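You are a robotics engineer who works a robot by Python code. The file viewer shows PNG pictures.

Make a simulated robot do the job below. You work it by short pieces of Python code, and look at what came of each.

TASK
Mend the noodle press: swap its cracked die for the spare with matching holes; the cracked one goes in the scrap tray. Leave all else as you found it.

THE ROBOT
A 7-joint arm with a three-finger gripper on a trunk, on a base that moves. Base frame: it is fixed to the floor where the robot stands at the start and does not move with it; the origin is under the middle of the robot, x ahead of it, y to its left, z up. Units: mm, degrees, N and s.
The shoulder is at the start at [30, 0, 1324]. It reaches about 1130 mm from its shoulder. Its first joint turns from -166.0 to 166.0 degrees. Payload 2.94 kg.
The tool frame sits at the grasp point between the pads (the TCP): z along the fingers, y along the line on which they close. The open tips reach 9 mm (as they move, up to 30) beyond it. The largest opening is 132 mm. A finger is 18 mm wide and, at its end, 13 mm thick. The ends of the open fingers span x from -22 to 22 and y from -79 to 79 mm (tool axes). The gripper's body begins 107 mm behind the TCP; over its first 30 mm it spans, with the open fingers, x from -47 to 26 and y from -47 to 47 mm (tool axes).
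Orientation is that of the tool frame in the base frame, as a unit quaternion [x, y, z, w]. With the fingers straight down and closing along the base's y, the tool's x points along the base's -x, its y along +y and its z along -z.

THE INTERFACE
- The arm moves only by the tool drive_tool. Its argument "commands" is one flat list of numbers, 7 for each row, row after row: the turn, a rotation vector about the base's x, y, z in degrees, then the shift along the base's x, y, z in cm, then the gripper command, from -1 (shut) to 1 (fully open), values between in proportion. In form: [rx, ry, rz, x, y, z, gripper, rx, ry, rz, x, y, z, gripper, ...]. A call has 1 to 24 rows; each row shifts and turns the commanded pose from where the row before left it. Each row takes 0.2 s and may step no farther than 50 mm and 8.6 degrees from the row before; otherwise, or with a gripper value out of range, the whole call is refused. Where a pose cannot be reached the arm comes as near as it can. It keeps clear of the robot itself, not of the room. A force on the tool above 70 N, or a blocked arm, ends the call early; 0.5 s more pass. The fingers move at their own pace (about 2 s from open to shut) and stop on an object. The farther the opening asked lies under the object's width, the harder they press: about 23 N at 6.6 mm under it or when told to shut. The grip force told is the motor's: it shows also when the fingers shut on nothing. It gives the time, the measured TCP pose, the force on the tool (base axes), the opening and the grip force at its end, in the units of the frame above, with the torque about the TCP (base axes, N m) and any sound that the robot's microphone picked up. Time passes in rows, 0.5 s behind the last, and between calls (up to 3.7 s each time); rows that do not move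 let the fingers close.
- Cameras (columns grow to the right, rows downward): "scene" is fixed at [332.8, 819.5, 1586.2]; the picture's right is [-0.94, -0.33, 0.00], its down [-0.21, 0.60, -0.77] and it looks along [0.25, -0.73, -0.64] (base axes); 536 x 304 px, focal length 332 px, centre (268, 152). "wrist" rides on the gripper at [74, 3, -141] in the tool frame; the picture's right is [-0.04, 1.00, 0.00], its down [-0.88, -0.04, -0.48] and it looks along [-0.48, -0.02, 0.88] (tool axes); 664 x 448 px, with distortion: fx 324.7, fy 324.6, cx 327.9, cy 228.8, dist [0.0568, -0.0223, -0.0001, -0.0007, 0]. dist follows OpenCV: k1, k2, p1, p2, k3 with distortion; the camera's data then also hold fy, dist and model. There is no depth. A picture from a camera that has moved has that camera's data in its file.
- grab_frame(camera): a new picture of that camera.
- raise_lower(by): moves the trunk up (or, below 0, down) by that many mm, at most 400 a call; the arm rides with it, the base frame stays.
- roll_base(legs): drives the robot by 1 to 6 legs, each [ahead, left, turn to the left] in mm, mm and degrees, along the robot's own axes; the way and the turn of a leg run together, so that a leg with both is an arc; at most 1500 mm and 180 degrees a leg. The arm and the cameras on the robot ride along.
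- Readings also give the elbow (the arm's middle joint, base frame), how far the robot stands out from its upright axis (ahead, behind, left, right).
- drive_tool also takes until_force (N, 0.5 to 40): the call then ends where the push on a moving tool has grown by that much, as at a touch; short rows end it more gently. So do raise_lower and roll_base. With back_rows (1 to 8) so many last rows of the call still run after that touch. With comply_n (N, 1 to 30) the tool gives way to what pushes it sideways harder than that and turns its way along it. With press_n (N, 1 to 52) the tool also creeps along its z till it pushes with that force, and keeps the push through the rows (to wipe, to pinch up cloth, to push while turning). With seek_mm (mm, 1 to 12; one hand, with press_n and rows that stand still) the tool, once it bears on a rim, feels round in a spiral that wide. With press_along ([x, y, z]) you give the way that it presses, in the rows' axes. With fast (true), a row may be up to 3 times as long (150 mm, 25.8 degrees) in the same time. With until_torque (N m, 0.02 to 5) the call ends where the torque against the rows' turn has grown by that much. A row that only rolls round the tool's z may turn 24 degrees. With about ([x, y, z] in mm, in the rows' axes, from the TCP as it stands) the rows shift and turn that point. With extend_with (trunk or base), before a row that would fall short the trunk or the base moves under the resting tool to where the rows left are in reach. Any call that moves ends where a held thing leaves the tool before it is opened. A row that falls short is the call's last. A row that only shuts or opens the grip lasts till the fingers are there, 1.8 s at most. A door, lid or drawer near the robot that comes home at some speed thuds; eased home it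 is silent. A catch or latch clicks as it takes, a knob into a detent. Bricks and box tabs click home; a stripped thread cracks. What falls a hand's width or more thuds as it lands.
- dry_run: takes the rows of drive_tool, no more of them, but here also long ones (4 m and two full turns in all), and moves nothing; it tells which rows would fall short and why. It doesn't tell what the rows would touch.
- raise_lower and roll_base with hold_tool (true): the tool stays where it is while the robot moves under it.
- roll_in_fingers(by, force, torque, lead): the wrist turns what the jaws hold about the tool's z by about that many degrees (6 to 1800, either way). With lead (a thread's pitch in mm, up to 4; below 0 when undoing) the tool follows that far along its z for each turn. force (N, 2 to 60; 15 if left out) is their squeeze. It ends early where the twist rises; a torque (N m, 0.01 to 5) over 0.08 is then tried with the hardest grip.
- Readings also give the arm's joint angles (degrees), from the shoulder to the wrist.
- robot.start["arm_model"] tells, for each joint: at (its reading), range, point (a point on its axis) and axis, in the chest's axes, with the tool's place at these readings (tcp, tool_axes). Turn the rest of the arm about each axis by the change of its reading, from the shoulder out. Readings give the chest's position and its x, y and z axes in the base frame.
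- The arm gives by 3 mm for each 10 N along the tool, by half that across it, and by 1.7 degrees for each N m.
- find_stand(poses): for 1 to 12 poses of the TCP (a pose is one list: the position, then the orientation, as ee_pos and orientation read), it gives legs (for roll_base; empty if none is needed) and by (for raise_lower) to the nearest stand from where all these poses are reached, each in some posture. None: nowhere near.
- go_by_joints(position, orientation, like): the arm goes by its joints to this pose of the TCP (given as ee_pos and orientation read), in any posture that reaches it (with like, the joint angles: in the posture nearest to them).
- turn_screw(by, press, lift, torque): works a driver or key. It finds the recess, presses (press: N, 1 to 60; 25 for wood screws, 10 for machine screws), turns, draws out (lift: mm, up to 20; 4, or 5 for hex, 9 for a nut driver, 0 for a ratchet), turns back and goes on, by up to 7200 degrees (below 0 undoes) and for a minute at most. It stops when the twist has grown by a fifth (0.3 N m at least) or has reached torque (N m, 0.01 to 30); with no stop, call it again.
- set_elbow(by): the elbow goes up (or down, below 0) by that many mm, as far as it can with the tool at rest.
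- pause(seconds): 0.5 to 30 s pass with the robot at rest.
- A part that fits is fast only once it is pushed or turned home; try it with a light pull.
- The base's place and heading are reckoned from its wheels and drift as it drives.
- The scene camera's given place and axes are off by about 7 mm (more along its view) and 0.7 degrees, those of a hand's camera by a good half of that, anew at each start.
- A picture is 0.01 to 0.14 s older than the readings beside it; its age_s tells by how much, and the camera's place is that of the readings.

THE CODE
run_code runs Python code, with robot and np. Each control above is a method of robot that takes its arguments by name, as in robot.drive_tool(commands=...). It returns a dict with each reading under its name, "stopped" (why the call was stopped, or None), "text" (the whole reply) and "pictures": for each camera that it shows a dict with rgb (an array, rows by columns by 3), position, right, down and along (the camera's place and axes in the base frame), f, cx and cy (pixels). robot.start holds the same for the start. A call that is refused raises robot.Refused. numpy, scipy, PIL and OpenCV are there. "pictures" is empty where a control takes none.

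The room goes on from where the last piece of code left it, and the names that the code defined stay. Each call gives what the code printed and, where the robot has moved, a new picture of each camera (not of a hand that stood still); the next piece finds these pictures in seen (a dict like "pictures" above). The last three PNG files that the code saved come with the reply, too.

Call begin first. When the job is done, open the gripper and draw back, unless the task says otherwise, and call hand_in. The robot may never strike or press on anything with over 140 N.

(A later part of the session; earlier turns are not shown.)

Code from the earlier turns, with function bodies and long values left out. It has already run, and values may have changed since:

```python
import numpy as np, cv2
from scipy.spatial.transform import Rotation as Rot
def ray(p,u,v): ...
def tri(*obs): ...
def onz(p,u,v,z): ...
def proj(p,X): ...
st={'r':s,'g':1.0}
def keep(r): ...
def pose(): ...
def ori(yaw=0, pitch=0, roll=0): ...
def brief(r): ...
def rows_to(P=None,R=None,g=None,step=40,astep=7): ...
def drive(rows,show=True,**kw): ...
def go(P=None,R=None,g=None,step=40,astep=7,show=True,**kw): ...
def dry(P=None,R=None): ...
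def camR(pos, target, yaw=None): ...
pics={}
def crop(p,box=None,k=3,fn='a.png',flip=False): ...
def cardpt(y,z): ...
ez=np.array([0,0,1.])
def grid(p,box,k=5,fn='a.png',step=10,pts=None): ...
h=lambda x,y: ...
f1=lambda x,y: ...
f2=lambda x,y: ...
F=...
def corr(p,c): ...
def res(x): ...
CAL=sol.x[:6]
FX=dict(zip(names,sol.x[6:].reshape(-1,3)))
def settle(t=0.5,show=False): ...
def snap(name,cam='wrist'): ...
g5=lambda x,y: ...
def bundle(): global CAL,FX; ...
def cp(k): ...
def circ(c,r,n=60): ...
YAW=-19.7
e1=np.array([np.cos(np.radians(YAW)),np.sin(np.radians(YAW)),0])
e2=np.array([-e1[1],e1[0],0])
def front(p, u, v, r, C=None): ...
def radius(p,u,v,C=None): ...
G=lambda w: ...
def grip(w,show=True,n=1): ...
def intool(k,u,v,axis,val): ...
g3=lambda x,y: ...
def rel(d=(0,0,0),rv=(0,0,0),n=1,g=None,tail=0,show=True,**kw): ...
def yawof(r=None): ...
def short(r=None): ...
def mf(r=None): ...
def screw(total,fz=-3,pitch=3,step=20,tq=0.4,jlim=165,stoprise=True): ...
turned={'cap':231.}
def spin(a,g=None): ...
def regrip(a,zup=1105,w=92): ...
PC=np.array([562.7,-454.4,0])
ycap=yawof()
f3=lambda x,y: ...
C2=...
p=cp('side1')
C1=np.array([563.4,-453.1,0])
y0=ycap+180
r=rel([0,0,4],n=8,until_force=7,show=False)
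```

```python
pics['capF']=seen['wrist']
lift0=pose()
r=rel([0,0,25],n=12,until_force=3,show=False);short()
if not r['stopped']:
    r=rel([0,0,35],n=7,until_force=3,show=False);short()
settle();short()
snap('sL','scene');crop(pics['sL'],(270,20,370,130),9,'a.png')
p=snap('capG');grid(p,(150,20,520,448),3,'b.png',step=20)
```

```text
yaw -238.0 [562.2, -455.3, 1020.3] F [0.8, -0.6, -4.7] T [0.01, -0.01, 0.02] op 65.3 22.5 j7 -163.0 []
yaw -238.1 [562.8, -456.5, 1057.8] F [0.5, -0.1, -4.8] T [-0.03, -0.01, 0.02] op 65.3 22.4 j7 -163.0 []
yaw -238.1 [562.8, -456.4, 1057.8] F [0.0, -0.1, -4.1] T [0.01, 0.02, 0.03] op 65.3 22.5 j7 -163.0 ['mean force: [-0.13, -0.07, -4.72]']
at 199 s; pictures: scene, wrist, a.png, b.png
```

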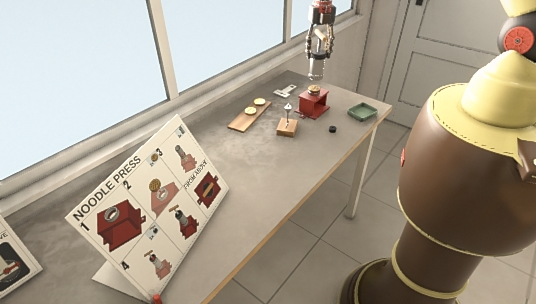

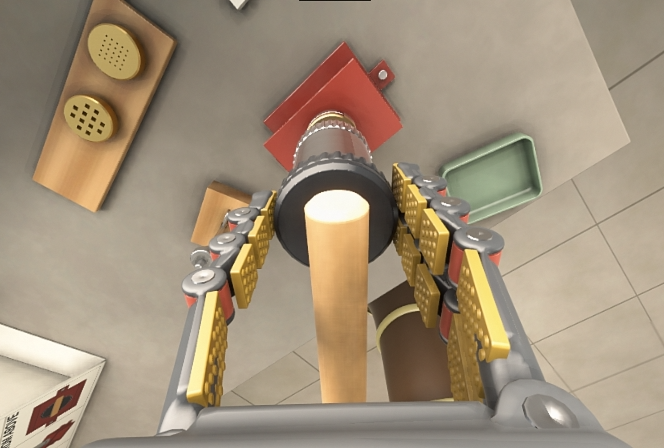

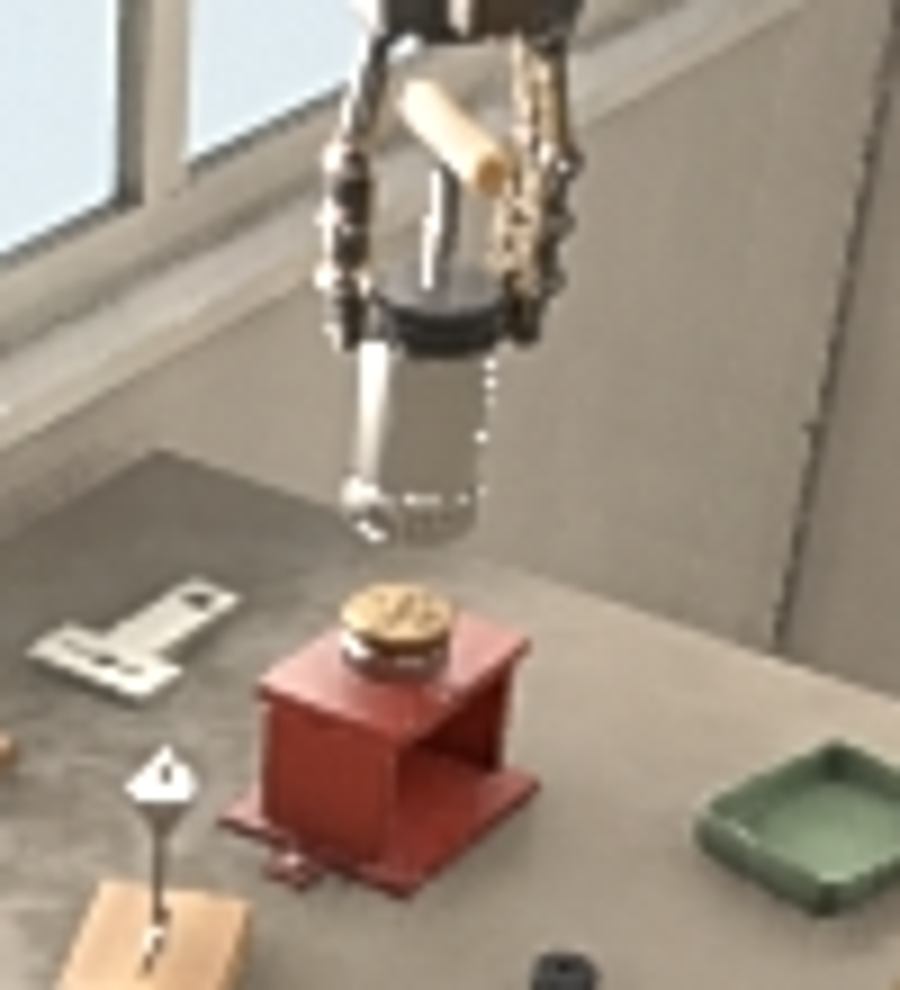

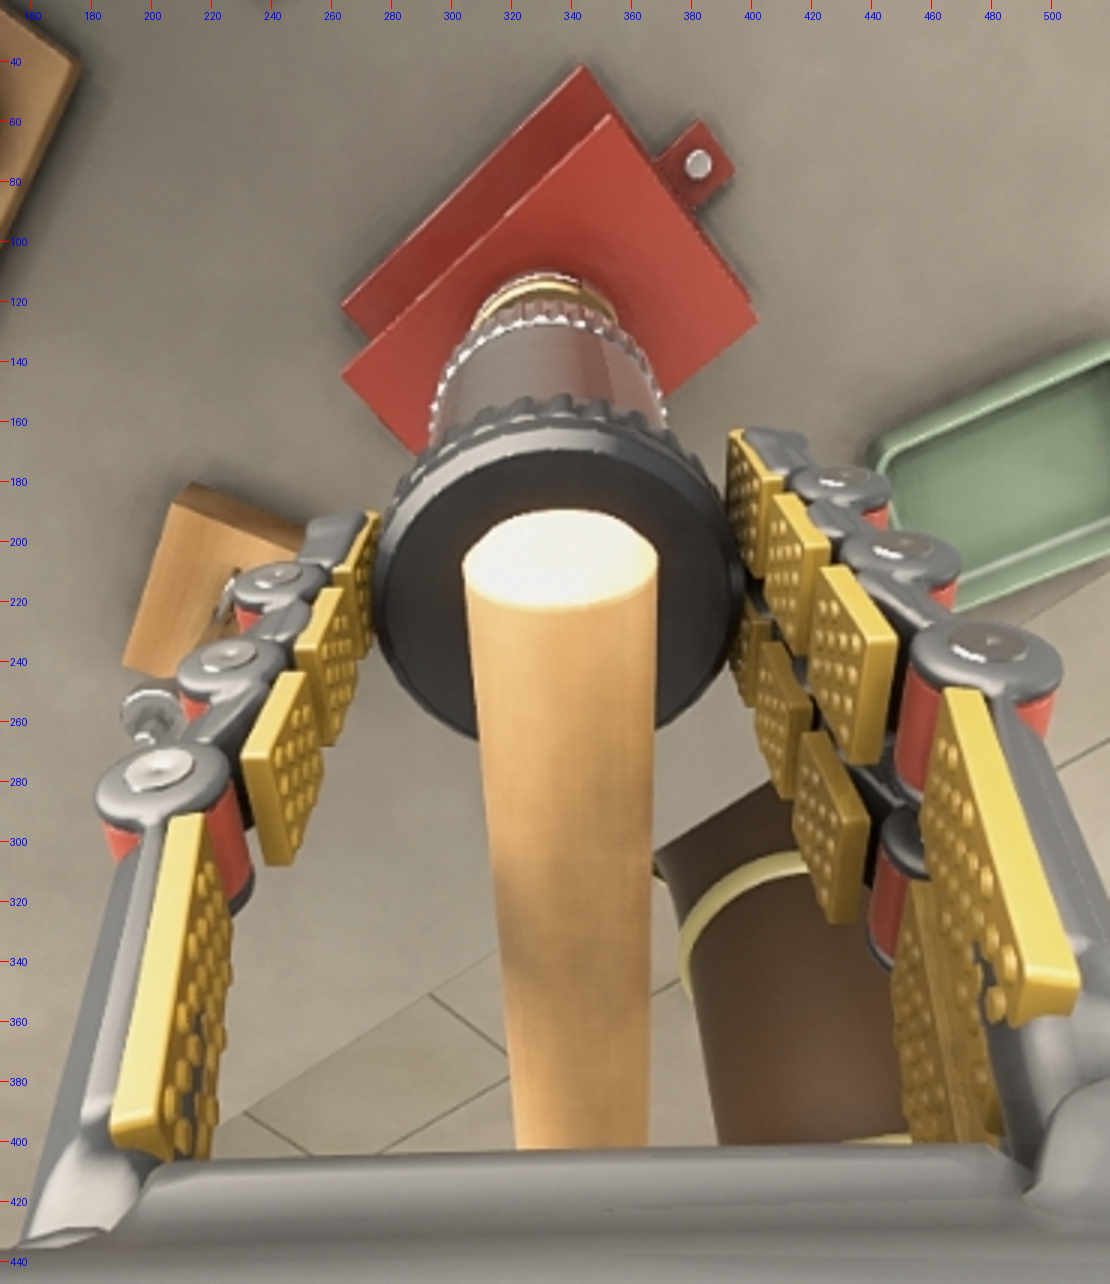

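```python
BP=np.array([540,-50,0.])
go([555,-450,1085],None,step=15,show=False)
spin(-100)
go(BP+ez*1085,ori(0),step=25,astep=5,show=False);settle();short()
go(BP+ez*915,ori(0),step=20,show=False);settle();short()
p=snap('bp0')
r=rel([0,0,-24],n=20,until_force=3,show=False);short();settle();short()
```

```text
yaw -0.1 [541.6, -48.1, 1085.6] F [0.0, -0.2, -4.3] T [-0.02, 0.02, -0.01] op 65.3 22.5 j7 -4.8 ['mean force: [-0.25, 0.04, -4.32]']
yaw -0.1 [538.6, -51.7, 913.3] F [0.5, -0.4, -4.0] T [0.0, -0.01, 0.02] op 65.3 22.3 j7 -7.2 ['mean force: [-0.16, -0.01, -4.5]']
yaw -0.1 [538.2, -52.4, 898.4] F [-0.8, 0.2, -3.5] T [-0.02, 0.01, 0.03] op 65.3 22.5 j7 -7.2 ["stopped in row 14: the force on the tool changed by as much as was asked; the commanded pose now lies on the row's line, as far along as the tool got"]
yaw -0.1 [538.2, -52.4, 898.3] F [-1.2, 0.5, -3.6] T [0.0, 0.0, -0.02] op 65.3 22.1 j7 -7.3 ['mean force: [-0.7, -0.04, -3.27]']
at 216 s; pictures: scene, wrist
```

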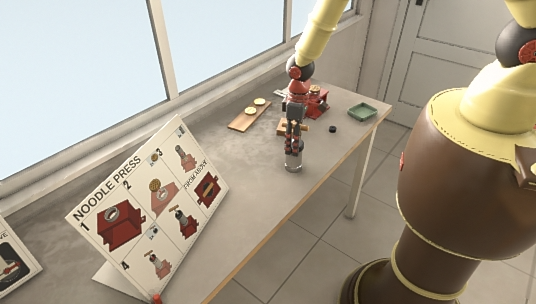

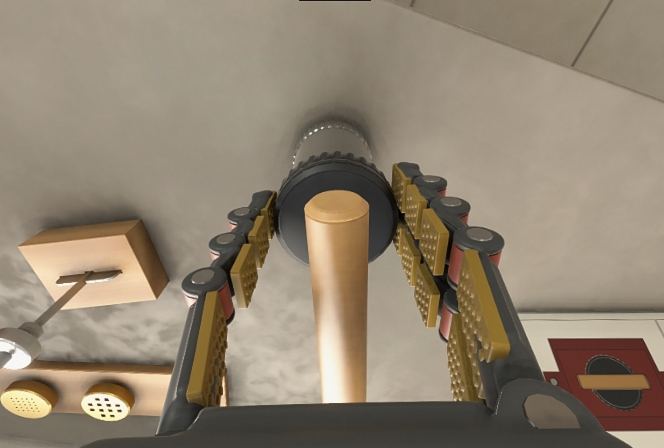

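```python
r=rel([0,0,-1.3],n=2,tail=3,show=False);short()
if mf()[2]<-1.5: r=rel([0,0,-.8],n=2,tail=3,show=False);short()
bar_pose=pose();snap('bp1')
grip(70,show=False);short();grip(92,show=False);short()
p=snap('bp2');crop(p,None,2,'a.png')
r=rel([0,0,130],n=8,until_force=4,show=False);short()
```

```text
yaw -0.1 [538.2, -52.4, 898.3] F [-0.2, 0.9, -0.7] T [-0.05, 0.0, -0.02] op 65.3 22.1 j7 -7.2 ['mean force: [-0.76, -0.23, -1.62]']
yaw 0.0 [538.3, -52.8, 898.3] F [-1.8, 0.0, 2.4] T [0.03, 0.05, -0.01] op 65.3 22.4 j7 -7.8 ['mean force: [-2.11, 0.96, 1.37]']
yaw 0.0 [538.4, -52.5, 898.8] F [1.1, 0.7, 0.1] T [0.02, 0.0, -0.04] op 69.8 0.0 j7 -7.2 ['mean force: [-0.05, -0.09, -0.38]']
yaw 0.0 [538.4, -52.4, 898.2] F [0.3, -0.4, 0.5] T [0.01, 0.02, 0.0] op 91.4 0.1 j7 -7.1 ['mean force: [-0.28, -0.14, 0.3]']
yaw 0.0 [539.3, -50.7, 1025.6] F [-0.8, -0.1, -0.4] T [-0.05, 0.02, 0.03] op 91.4 0.1 j7 -6.7 []
at 227 s; pictures: scene, wrist, a.png
```

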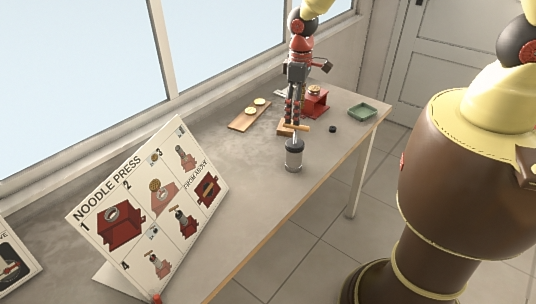

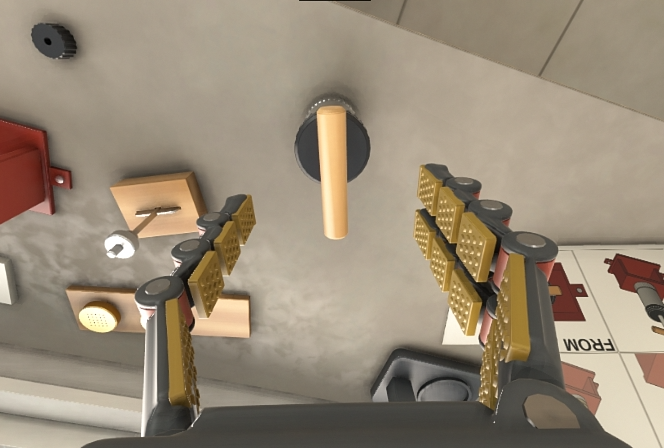

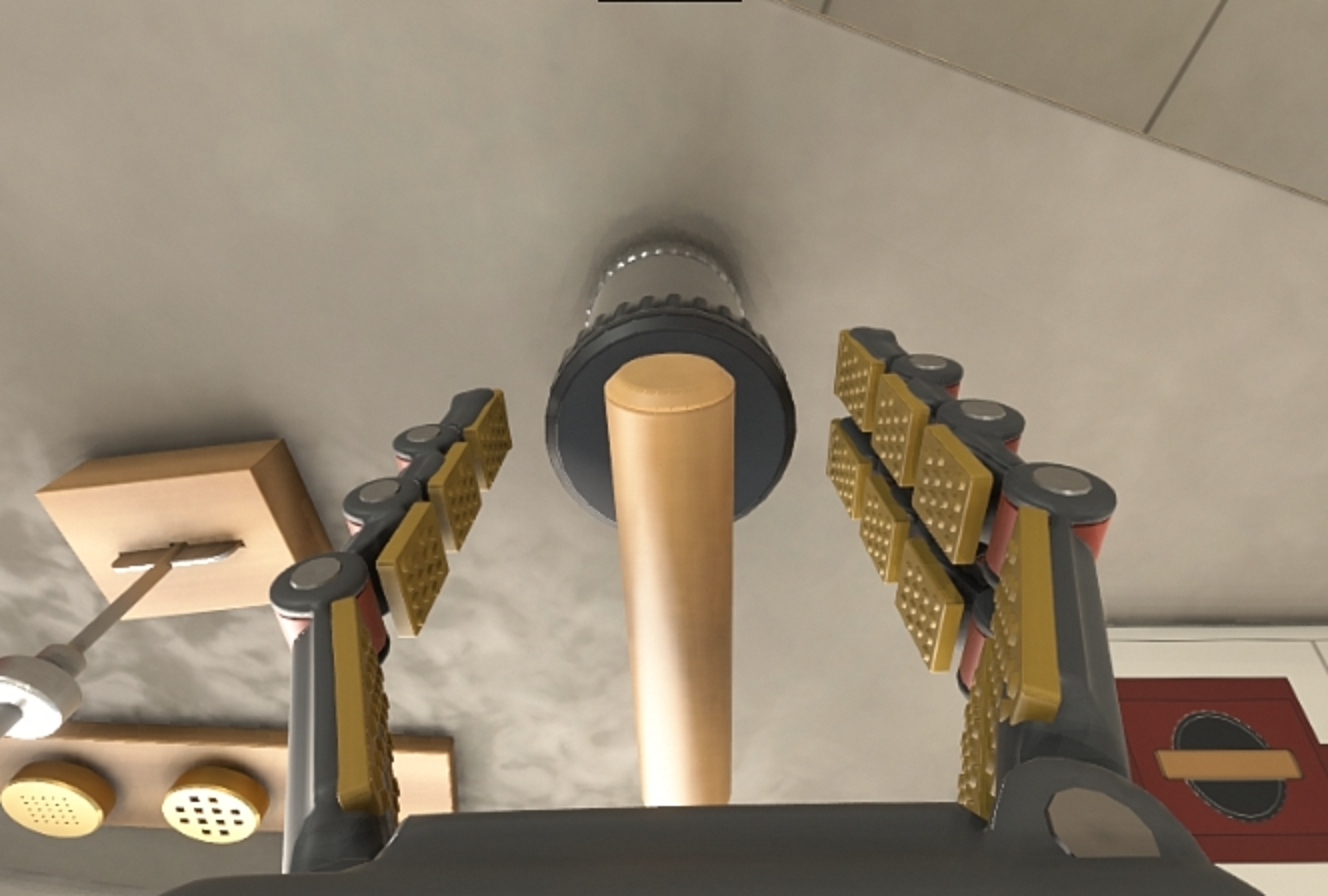

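```python
go([540,-60,1080],None,show=False)
go([530,-400,1060],ori(YAW),show=False)
T=PC+ez*885
P,R=camR(T-e1*190+ez*125,T);print(P)
go(P,R,show=False);short()
p=snap('o1');grid(p,(250,150,410,290),8,'a.png')
go(PC+ez*960,ori(YAW),show=False);settle()
go(PC+ez*935,ori(YAW),step=15,show=False);short()
p=snap('o2');grid(p,(250,110,410,250),8,'b.png')
```

```text
[ 506.87878265 -437.59961493  920.61131874]
yaw -19.8 [508.0, -436.2, 919.8] F [0.0, -0.3, 1.1] T [0.03, -0.01, 0.02] op 91.4 0.2 j7 -84.9 []
yaw -19.5 [564.4, -453.6, 935.2] F [0.4, 0.4, 0.3] T [0.01, 0.0, 0.01] op 91.4 0.1 j7 -20.8 []
at 237 s; pictures: scene, wrist, a.png, b.png
```

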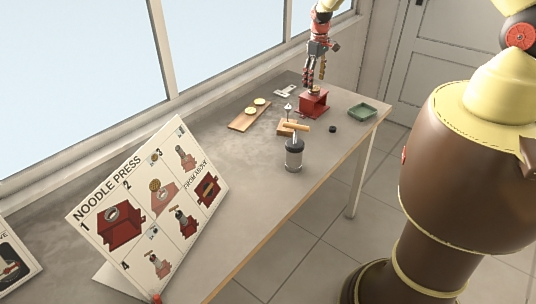

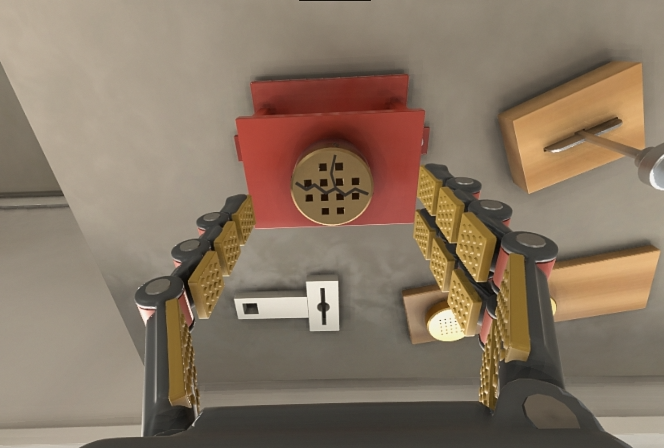

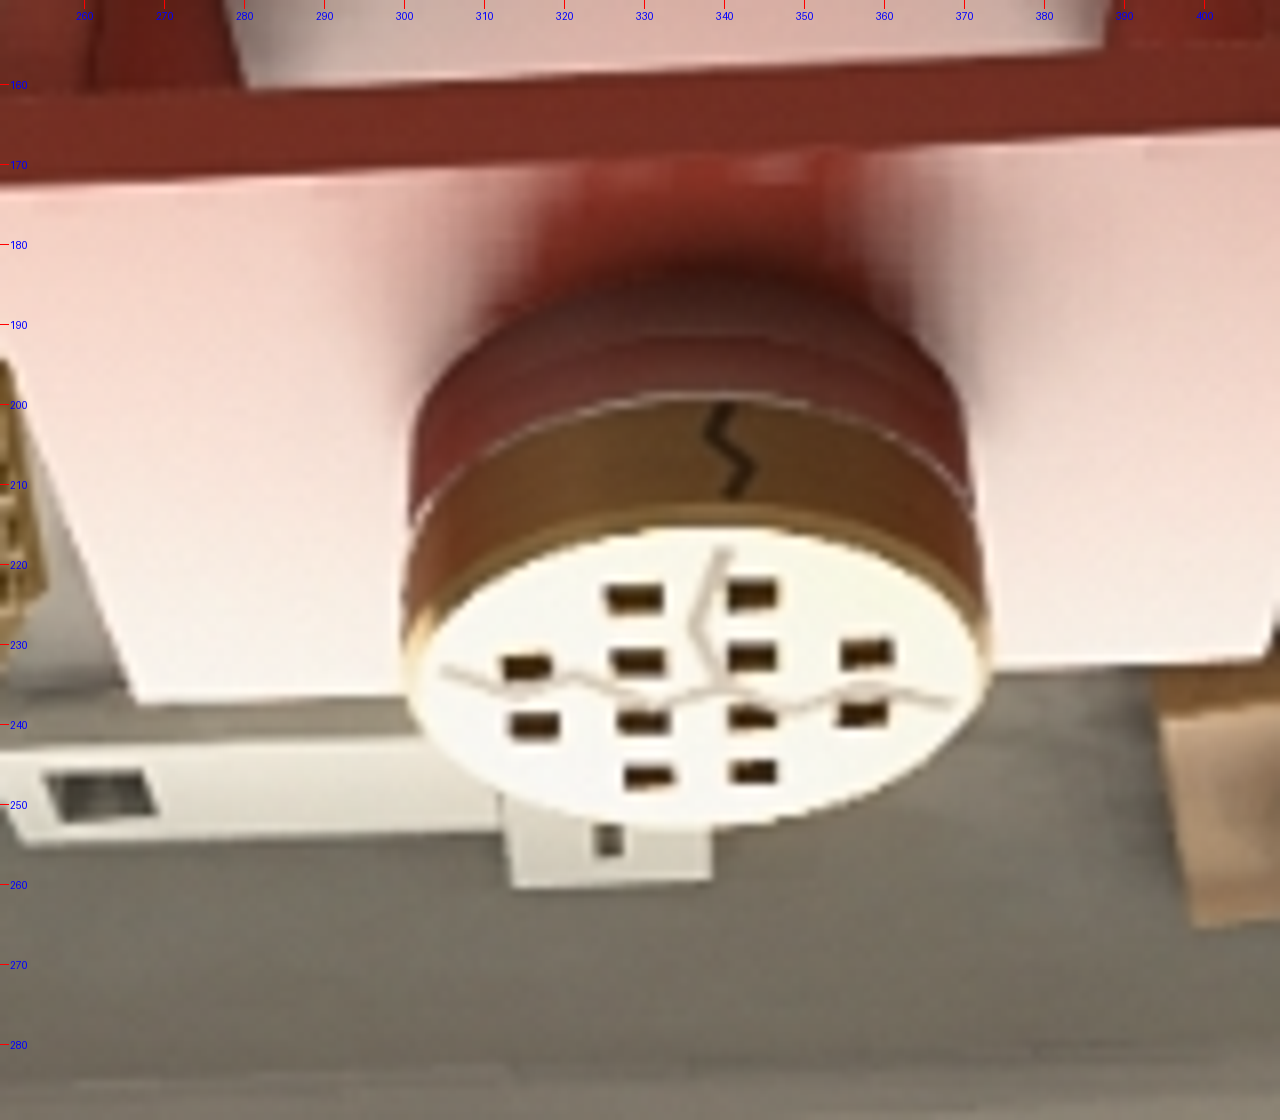

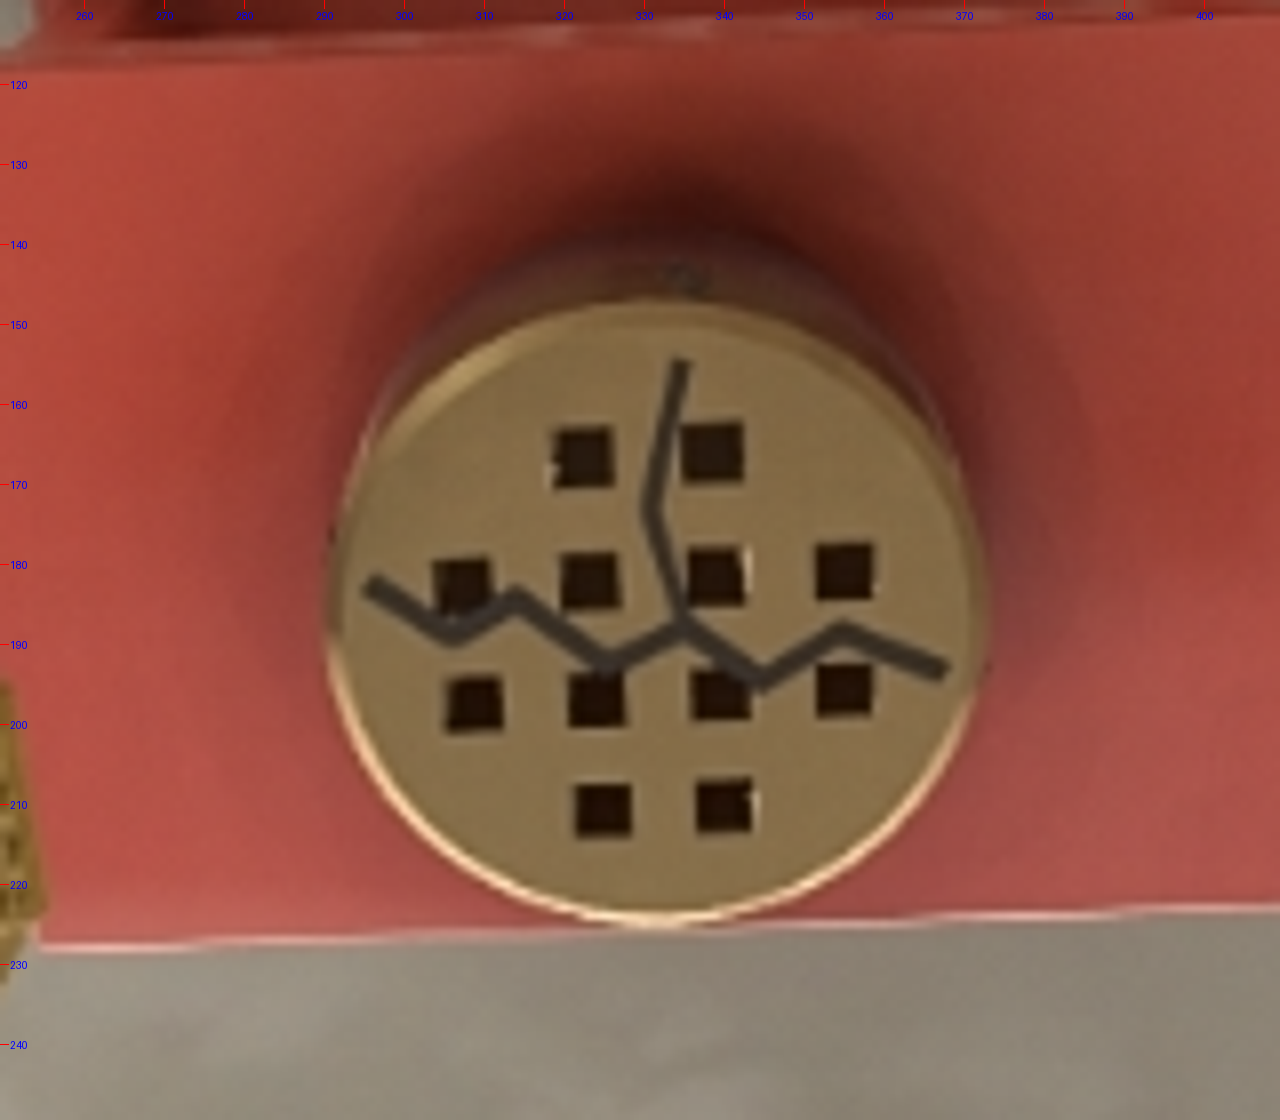

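```python
a8=lambda x,y:(250+x/8-.5,150+y/8-.5);b8=lambda x,y:(250+x/8-.5,110+y/8-.5)
F['oA']={'o1':a8(526.5,667),'o2':b8(463,587)}
F['oB']={'o1':a8(862,714),'o2':b8(844,690)}
F['oC']={'o1':a8(752,594),'o2':b8(712,452)}
F['oD']={'o1':a8(649,777),'o2':b8(603,811)}
F['topBR']['o1']=a8(136,704);F['topBR']['o2']=b8(38,950)
F['topBL']['o1']=a8(1266,657)
F['sq']['o1']=a8(101,796)
bundle()
OD=np.mean([FX[k] for k in('oA','oB','oC','oD')],0);print(OD,np.linalg.norm(FX['oA']-FX['oB']),np.linalg.norm(FX['dL1']-FX['dL2']))
p=cp('o1');print(front(p,*a8(700,397),26,OD),front(p,*a8(700,503),26,OD),front(p,*a8(700,272),26,OD))
print(radius(p,*a8(403,640),OD),radius(p,*a8(992,630),OD),radius(p,*a8(411,470),OD),radius(p,*a8(969,460),OD))
```

```text
[-1.33 -1.95 -4.44 -0.42 -0.25 -0.12] 0.8478257406024897
sd [0.54 0.93 1.28 0.09 0.09 0.1 ]
d0 [ 0.05  0.11 -0.06  0.02 -0.01  0.04]
d1 [-0.28 -0.49 -0.17  0.02 -0.03 -0.03]
d2 [-0.19 -1.77  0.29  0.09 -0.02  0.03]
o1 [-0.38  0.46  0.2  -0.08 -0.   -0.01]
o2 [-0.78 -0.35  0.14  0.03 -0.05  0.01]
side1 [ 0.28 -0.19  0.31 -0.07  0.11 -0.01]
t0 [ 0.52 -0.17  0.22 -0.02  0.04  0.03]
t1 [-0.1   0.19 -0.3   0.13 -0.05 -0.04]
t2 [-0.02  0.88 -1.07 -0.05 -0.06  0.07]
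w1 [ 0.95  0.84  0.11 -0.08  0.07 -0.08]
boltL [ 589.  -380.4  787.1]
boltR [ 538.1 -525.4  786.4]
knob [ 446.7 -319.8  798.4]
sq [ 703.6 -610.1  791.6]
rh [ 732.9 -530.5  792. ]
tc [ 222.9 -611.2  779.9]
tb [ 784.5 -810.8  779.6]
dieS [ 797.6 -401.3  805.8]
topFL [ 546.1 -383.5  863.4]
topFR [ 505.7 -494.9  864.1]
topBL [ 621.  -410.   863.8]
topBR [ 581.  -522.5  863.8]
capc [ 564.8 -453.   975.7]
hand [ 563.3 -452.6 1044.5]
dieL [ 808.8 -316.8  806. ]
b1 [ 752.7 -441.1  786.4]
b2 [ 831.4 -451.   789.2]
dS1 [ 785.4 -410.7  806.1]
dS2 [ 809.8 -392.1  806.1]
dL1 [ 802.1 -330.9  805.8]
dL2 [ 815.8 -303.   805.9]
oA [ 554.  -464.8  889.7]
oB [ 572.9 -440.4  890. ]
oC [ 551.  -443.1  889.8]
oD [ 575.7 -462.1  889.8]
[ 563.40712337 -452.59881002  889.82900209] 30.86219532809118 31.091153020033648
[ 539.4 -442.7  877.7] [ 539.2 -443.1  888.4] [ 539.5 -442.3  864.3]
(np.float64(25.8), np.float64(885.5)) (np.float64(26.0), np.float64(887.0)) (np.float64(25.6), np.float64(867.0)) (np.float64(25.7), np.float64(868.5))
at 237 s; pictures: none, as the robot has not moved
```

```python
PD=np.array([563.0,-453.2,0])
grip(68,show=False)
def goto(P,R=None,tol=1.2,**kw):
    r=go(P,R,show=False,**kw)
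    if r['stopped']:short();return r
    settle()
    if np.linalg.norm(pose()[0]-P)>tol:
        go(P,R,show=False);settle()
    short();return st['r']
r=goto(PD+ez*909.5,ori(YAW),step=5,until_force=3)
p=snap('o3');grid(p,(240,140,430,290),7,'a.png')
```

```text
yaw -19.8 [564.9, -453.4, 908.6] F [-0.2, -0.9, -0.5] T [-0.01, 0.04, 0.01] op 67.5 0.1 j7 -20.5 ['mean force: [-0.14, -0.16, 0.05]']
at 242 s; pictures: scene, wrist, a.png
```

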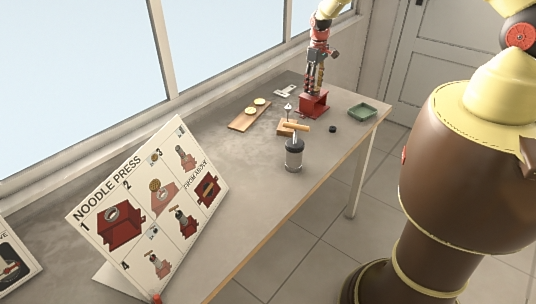

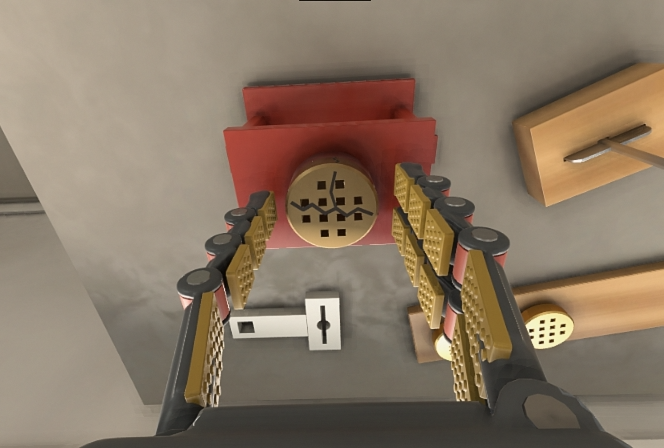

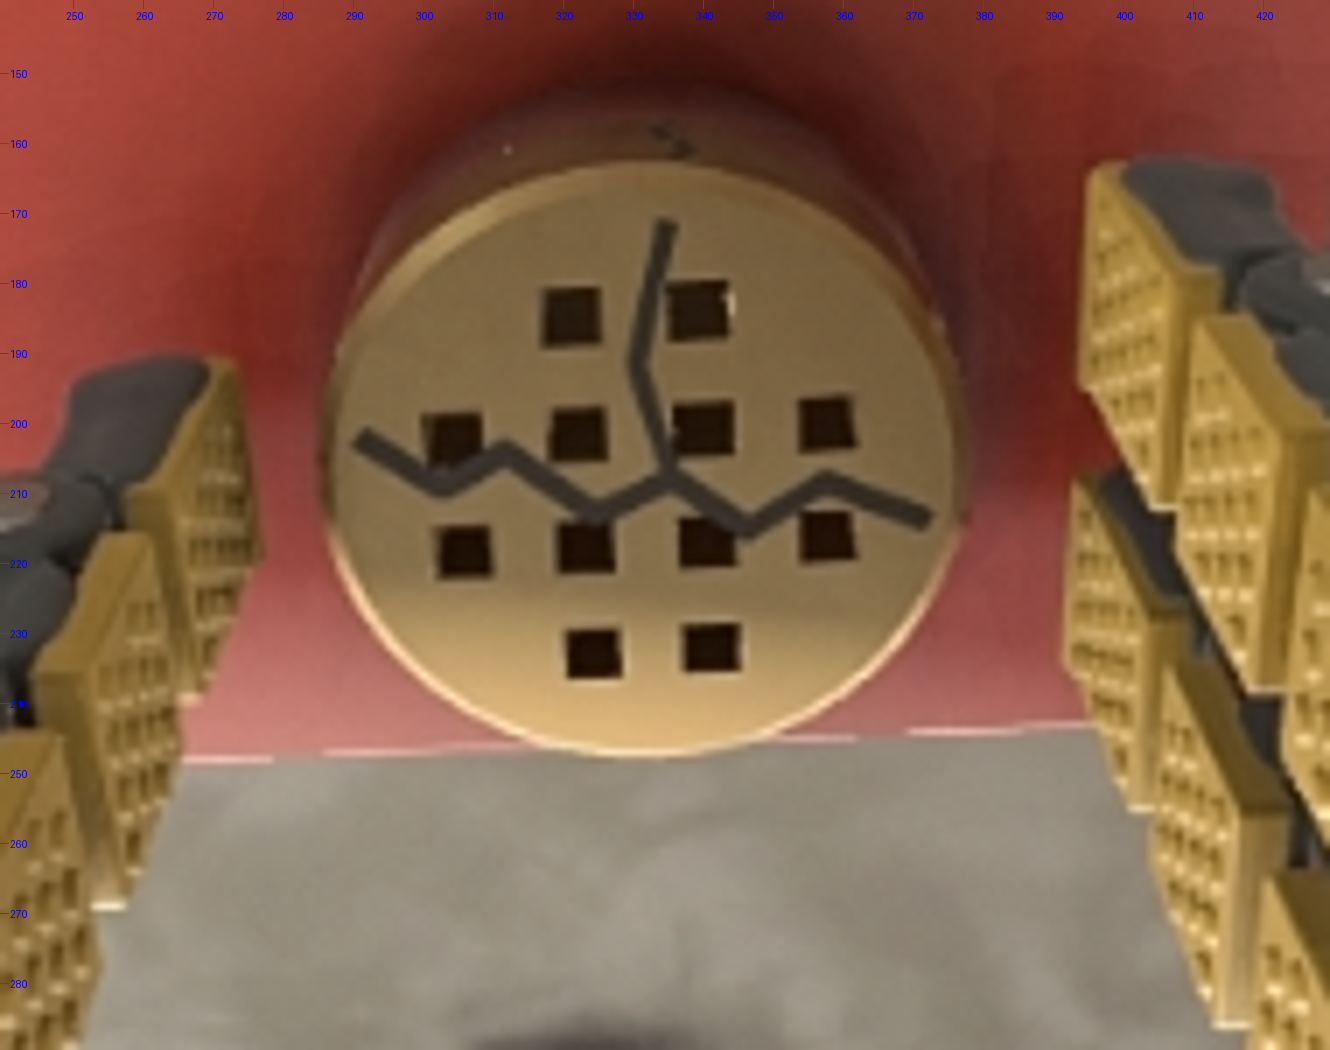

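```python
L=[]
for k,p in pics.items():
    if 'tcp' in p and 'dist' in p:
        Rq=Rot.from_quat(p['q']).inv();L.append(np.r_[Rq.apply(p['position']-p['tcp']),Rq.apply(p['right']),Rq.apply(p['down']),Rq.apply(p['along'])])
m=np.mean(L,0);print(m.round(4),np.std(L,0).round(4))
TC=dict(pics['o3']);TC.update(position=m[:3],right=m[3:6],down=m[6:9],along=m[9:12]);TC.pop('dv',None);TC=corr(TC,CAL)
print(proj(TC,[[0,0,19],[0,0,9],[0,0,30]]))
print(onz(TC,331.3,209.7,19))
rel(-1.5*e2+ez*.5,show=False);settle();short()
grip(57,show=False);grip(48,n=3,show=False);short();grip(-1,n=4,show=False);short()
p=snap('o4');grid(p,(240,140,430,290),7,'a.png')
```

```text
[ 7.443820e+01  3.973500e+00 -1.410792e+02 -4.330000e-02  9.991000e-01
 -1.000000e-04 -8.785000e-01 -3.810000e-02 -4.762000e-01 -4.757000e-01
 -2.050000e-02  8.794000e-01] [8.3630e-01 1.3499e+00 9.7560e-01 1.8000e-03 1.0000e-04 1.0000e-03
 5.0000e-04 1.6000e-03 1.0000e-03 9.0000e-04 1.3000e-03 5.0000e-04]
[[330.35131364 210.75147688]
 [330.38811339 218.94818938]
 [330.31462286 202.60274925]]
[ 0.6  0.6 19. ]
yaw -19.8 [564.4, -454.9, 908.6] F [0.3, -0.2, 0.9] T [-0.01, -0.03, 0.0] op 67.5 0.0 j7 -20.6 ['mean force: [-0.11, 0.03, -0.24]']
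yaw -19.3 [564.5, -455.1, 908.5] F [-0.2, 1.1, 1.4] T [0.14, -0.06, 0.04] op 51.2 8.8 j7 -21.1 ['mean force: [0.17, 0.3, 0.19]']
yaw -19.3 [564.9, -455.1, 908.5] F [-0.1, -0.1, -0.5] T [-0.09, 0.02, 0.0] op 51.2 21.7 j7 -21.1 ['mean force: [-0.06, -0.14, 0.73]']
at 248 s; pictures: scene, wrist, a.png
```

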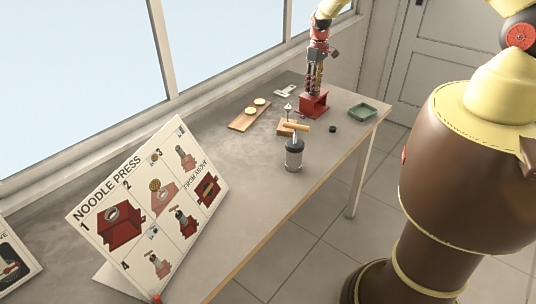

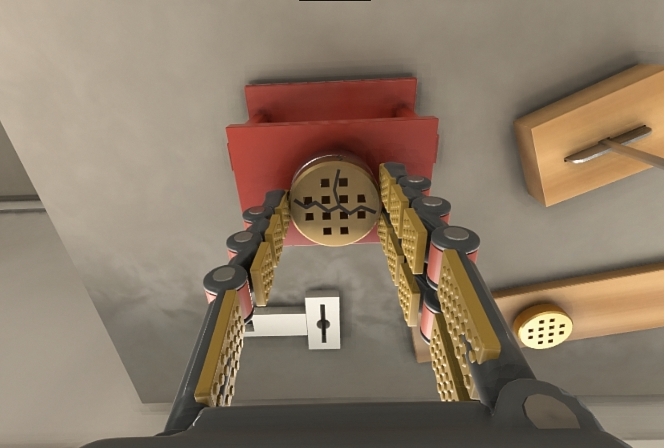

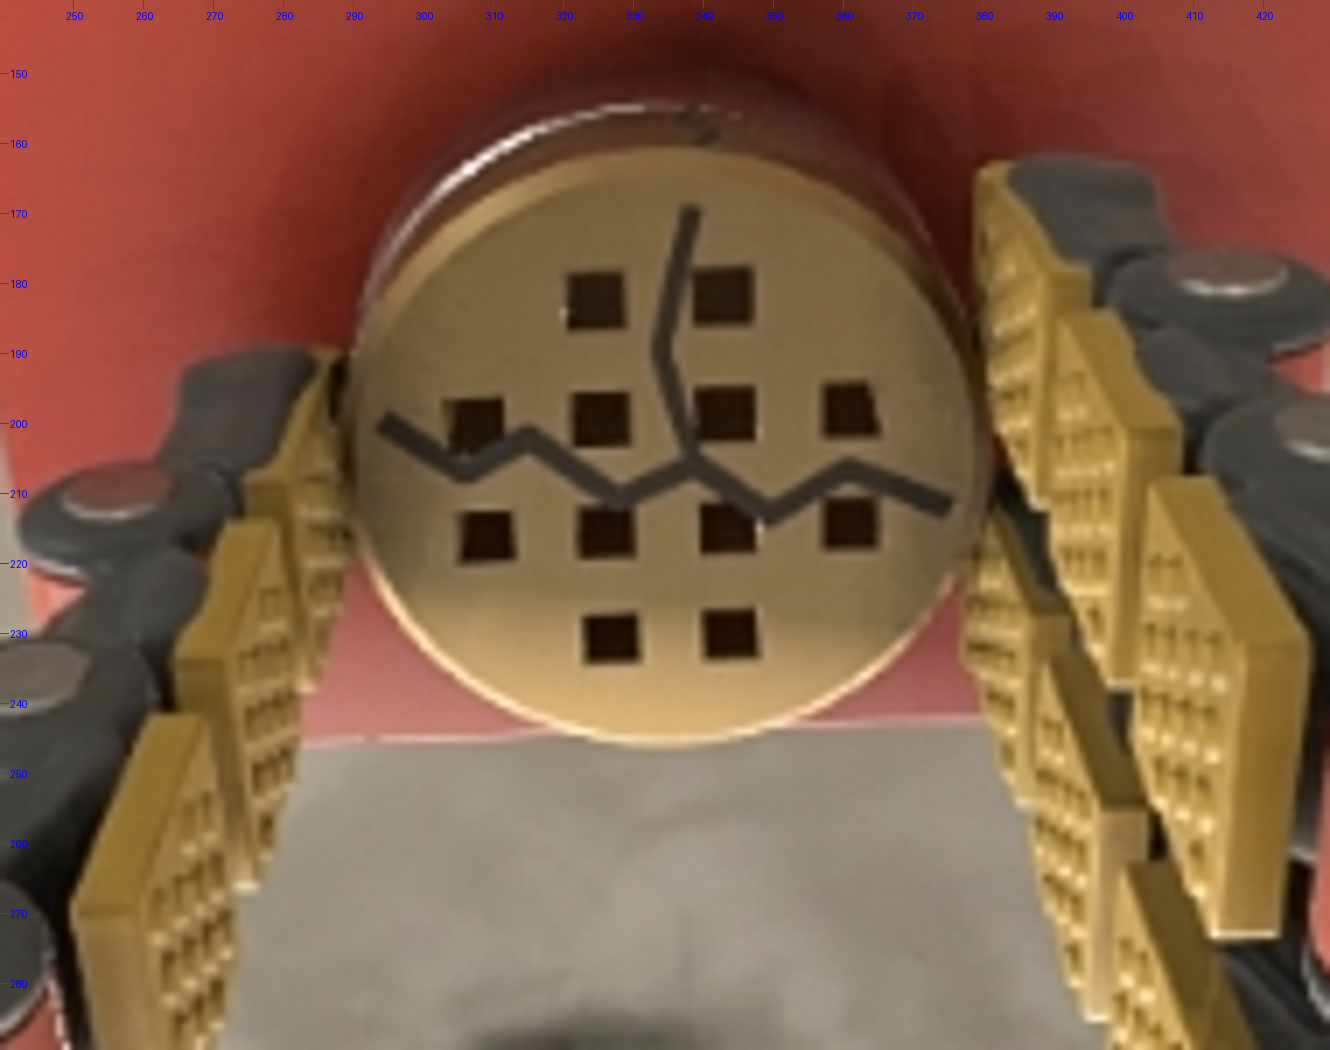

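```python
die_pose=pose()
r=rel([0,0,14],n=14,until_force=5,show=False);short();settle();short()
p=snap('o5');grid(p,(240,110,430,290),6,'a.png')
if not r['stopped']:
    rel([0,0,40],n=3,show=False)
p=cp('w1')
for xy in[(905,706),(1078,740),(1075,891),(882,853)]:print(onz(p,*f1(*xy),802))
print(tri((cp('w1'),*f1(981,797)),(cp('t1'),*h(467,489))))
```

```text
yaw -19.3 [562.9, -455.2, 923.4] F [-0.3, -0.1, -2.0] T [0.01, -0.01, -0.02] op 51.2 22.1 j7 -21.2 []
yaw -19.3 [562.8, -455.2, 923.2] F [0.1, 0.4, -1.6] T [-0.01, -0.02, 0.01] op 51.2 22.0 j7 -21.2 ['mean force: [-0.61, 0.07, -2.25]']
[ 410.9 -467.5  802. ]
[ 352.6 -558.2  802. ]
[ 280.6 -511.4  802. ]
[ 338.3 -417.9  802. ]
(array([ 345.8, -491. ,  794.2]), [2.7, 2.7])
at 253 s; pictures: scene, wrist, a.png
```

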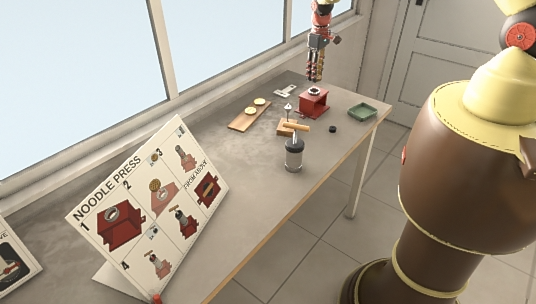

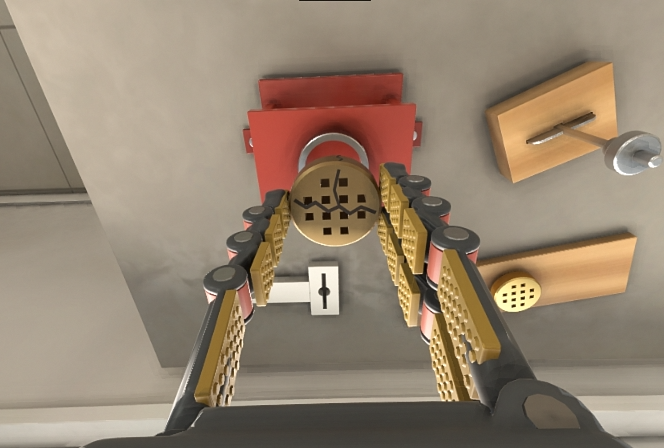

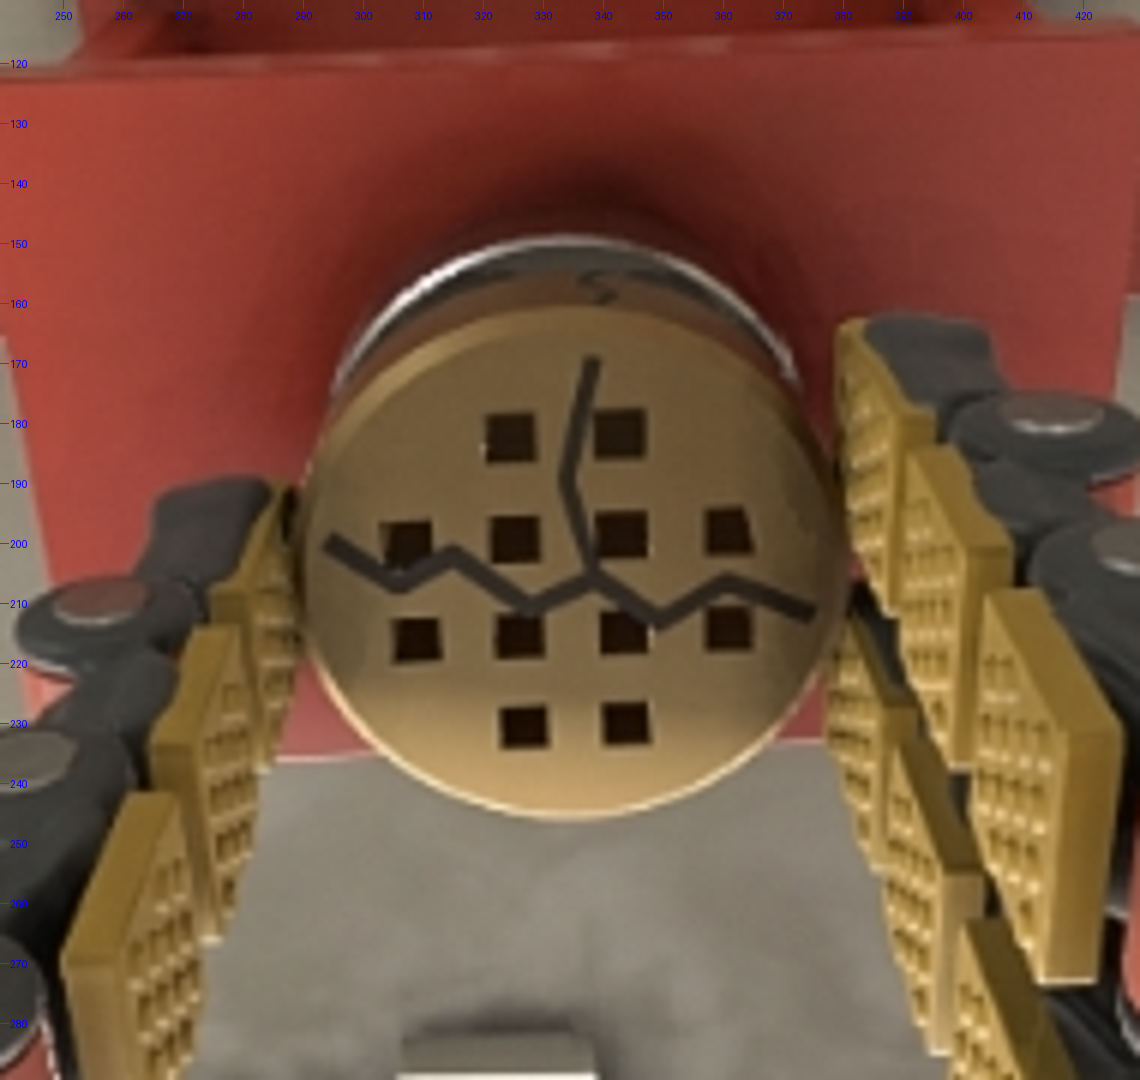

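```python
TR=np.array([345.6,-488.8,0]);ty=-32.3
t1=np.array([np.cos(np.radians(ty)),np.sin(np.radians(ty)),0])
go([480,-470,965],None,step=25,show=False)
go(TR-t1*110+ez*900,ori(ty,0),step=25,show=False)
p=snap('tr0');crop(p,(150,100,520,400),4,'a.png',flip=True)
go(TR+ez*880,ori(ty,0),step=25,show=False)
p=snap('tr1');grid(p,(200,80,470,300),5,'b.png');short()
```

```text
yaw -32.5 [345.2, -489.7, 877.1] F [0.2, -0.1, -1.3] T [-0.03, -0.03, -0.02] op 51.2 22.1 j7 -24.7 ['mean force: [-0.14, 0.19, -2.37]']
at 259 s; pictures: scene, wrist, a.png, b.png
```

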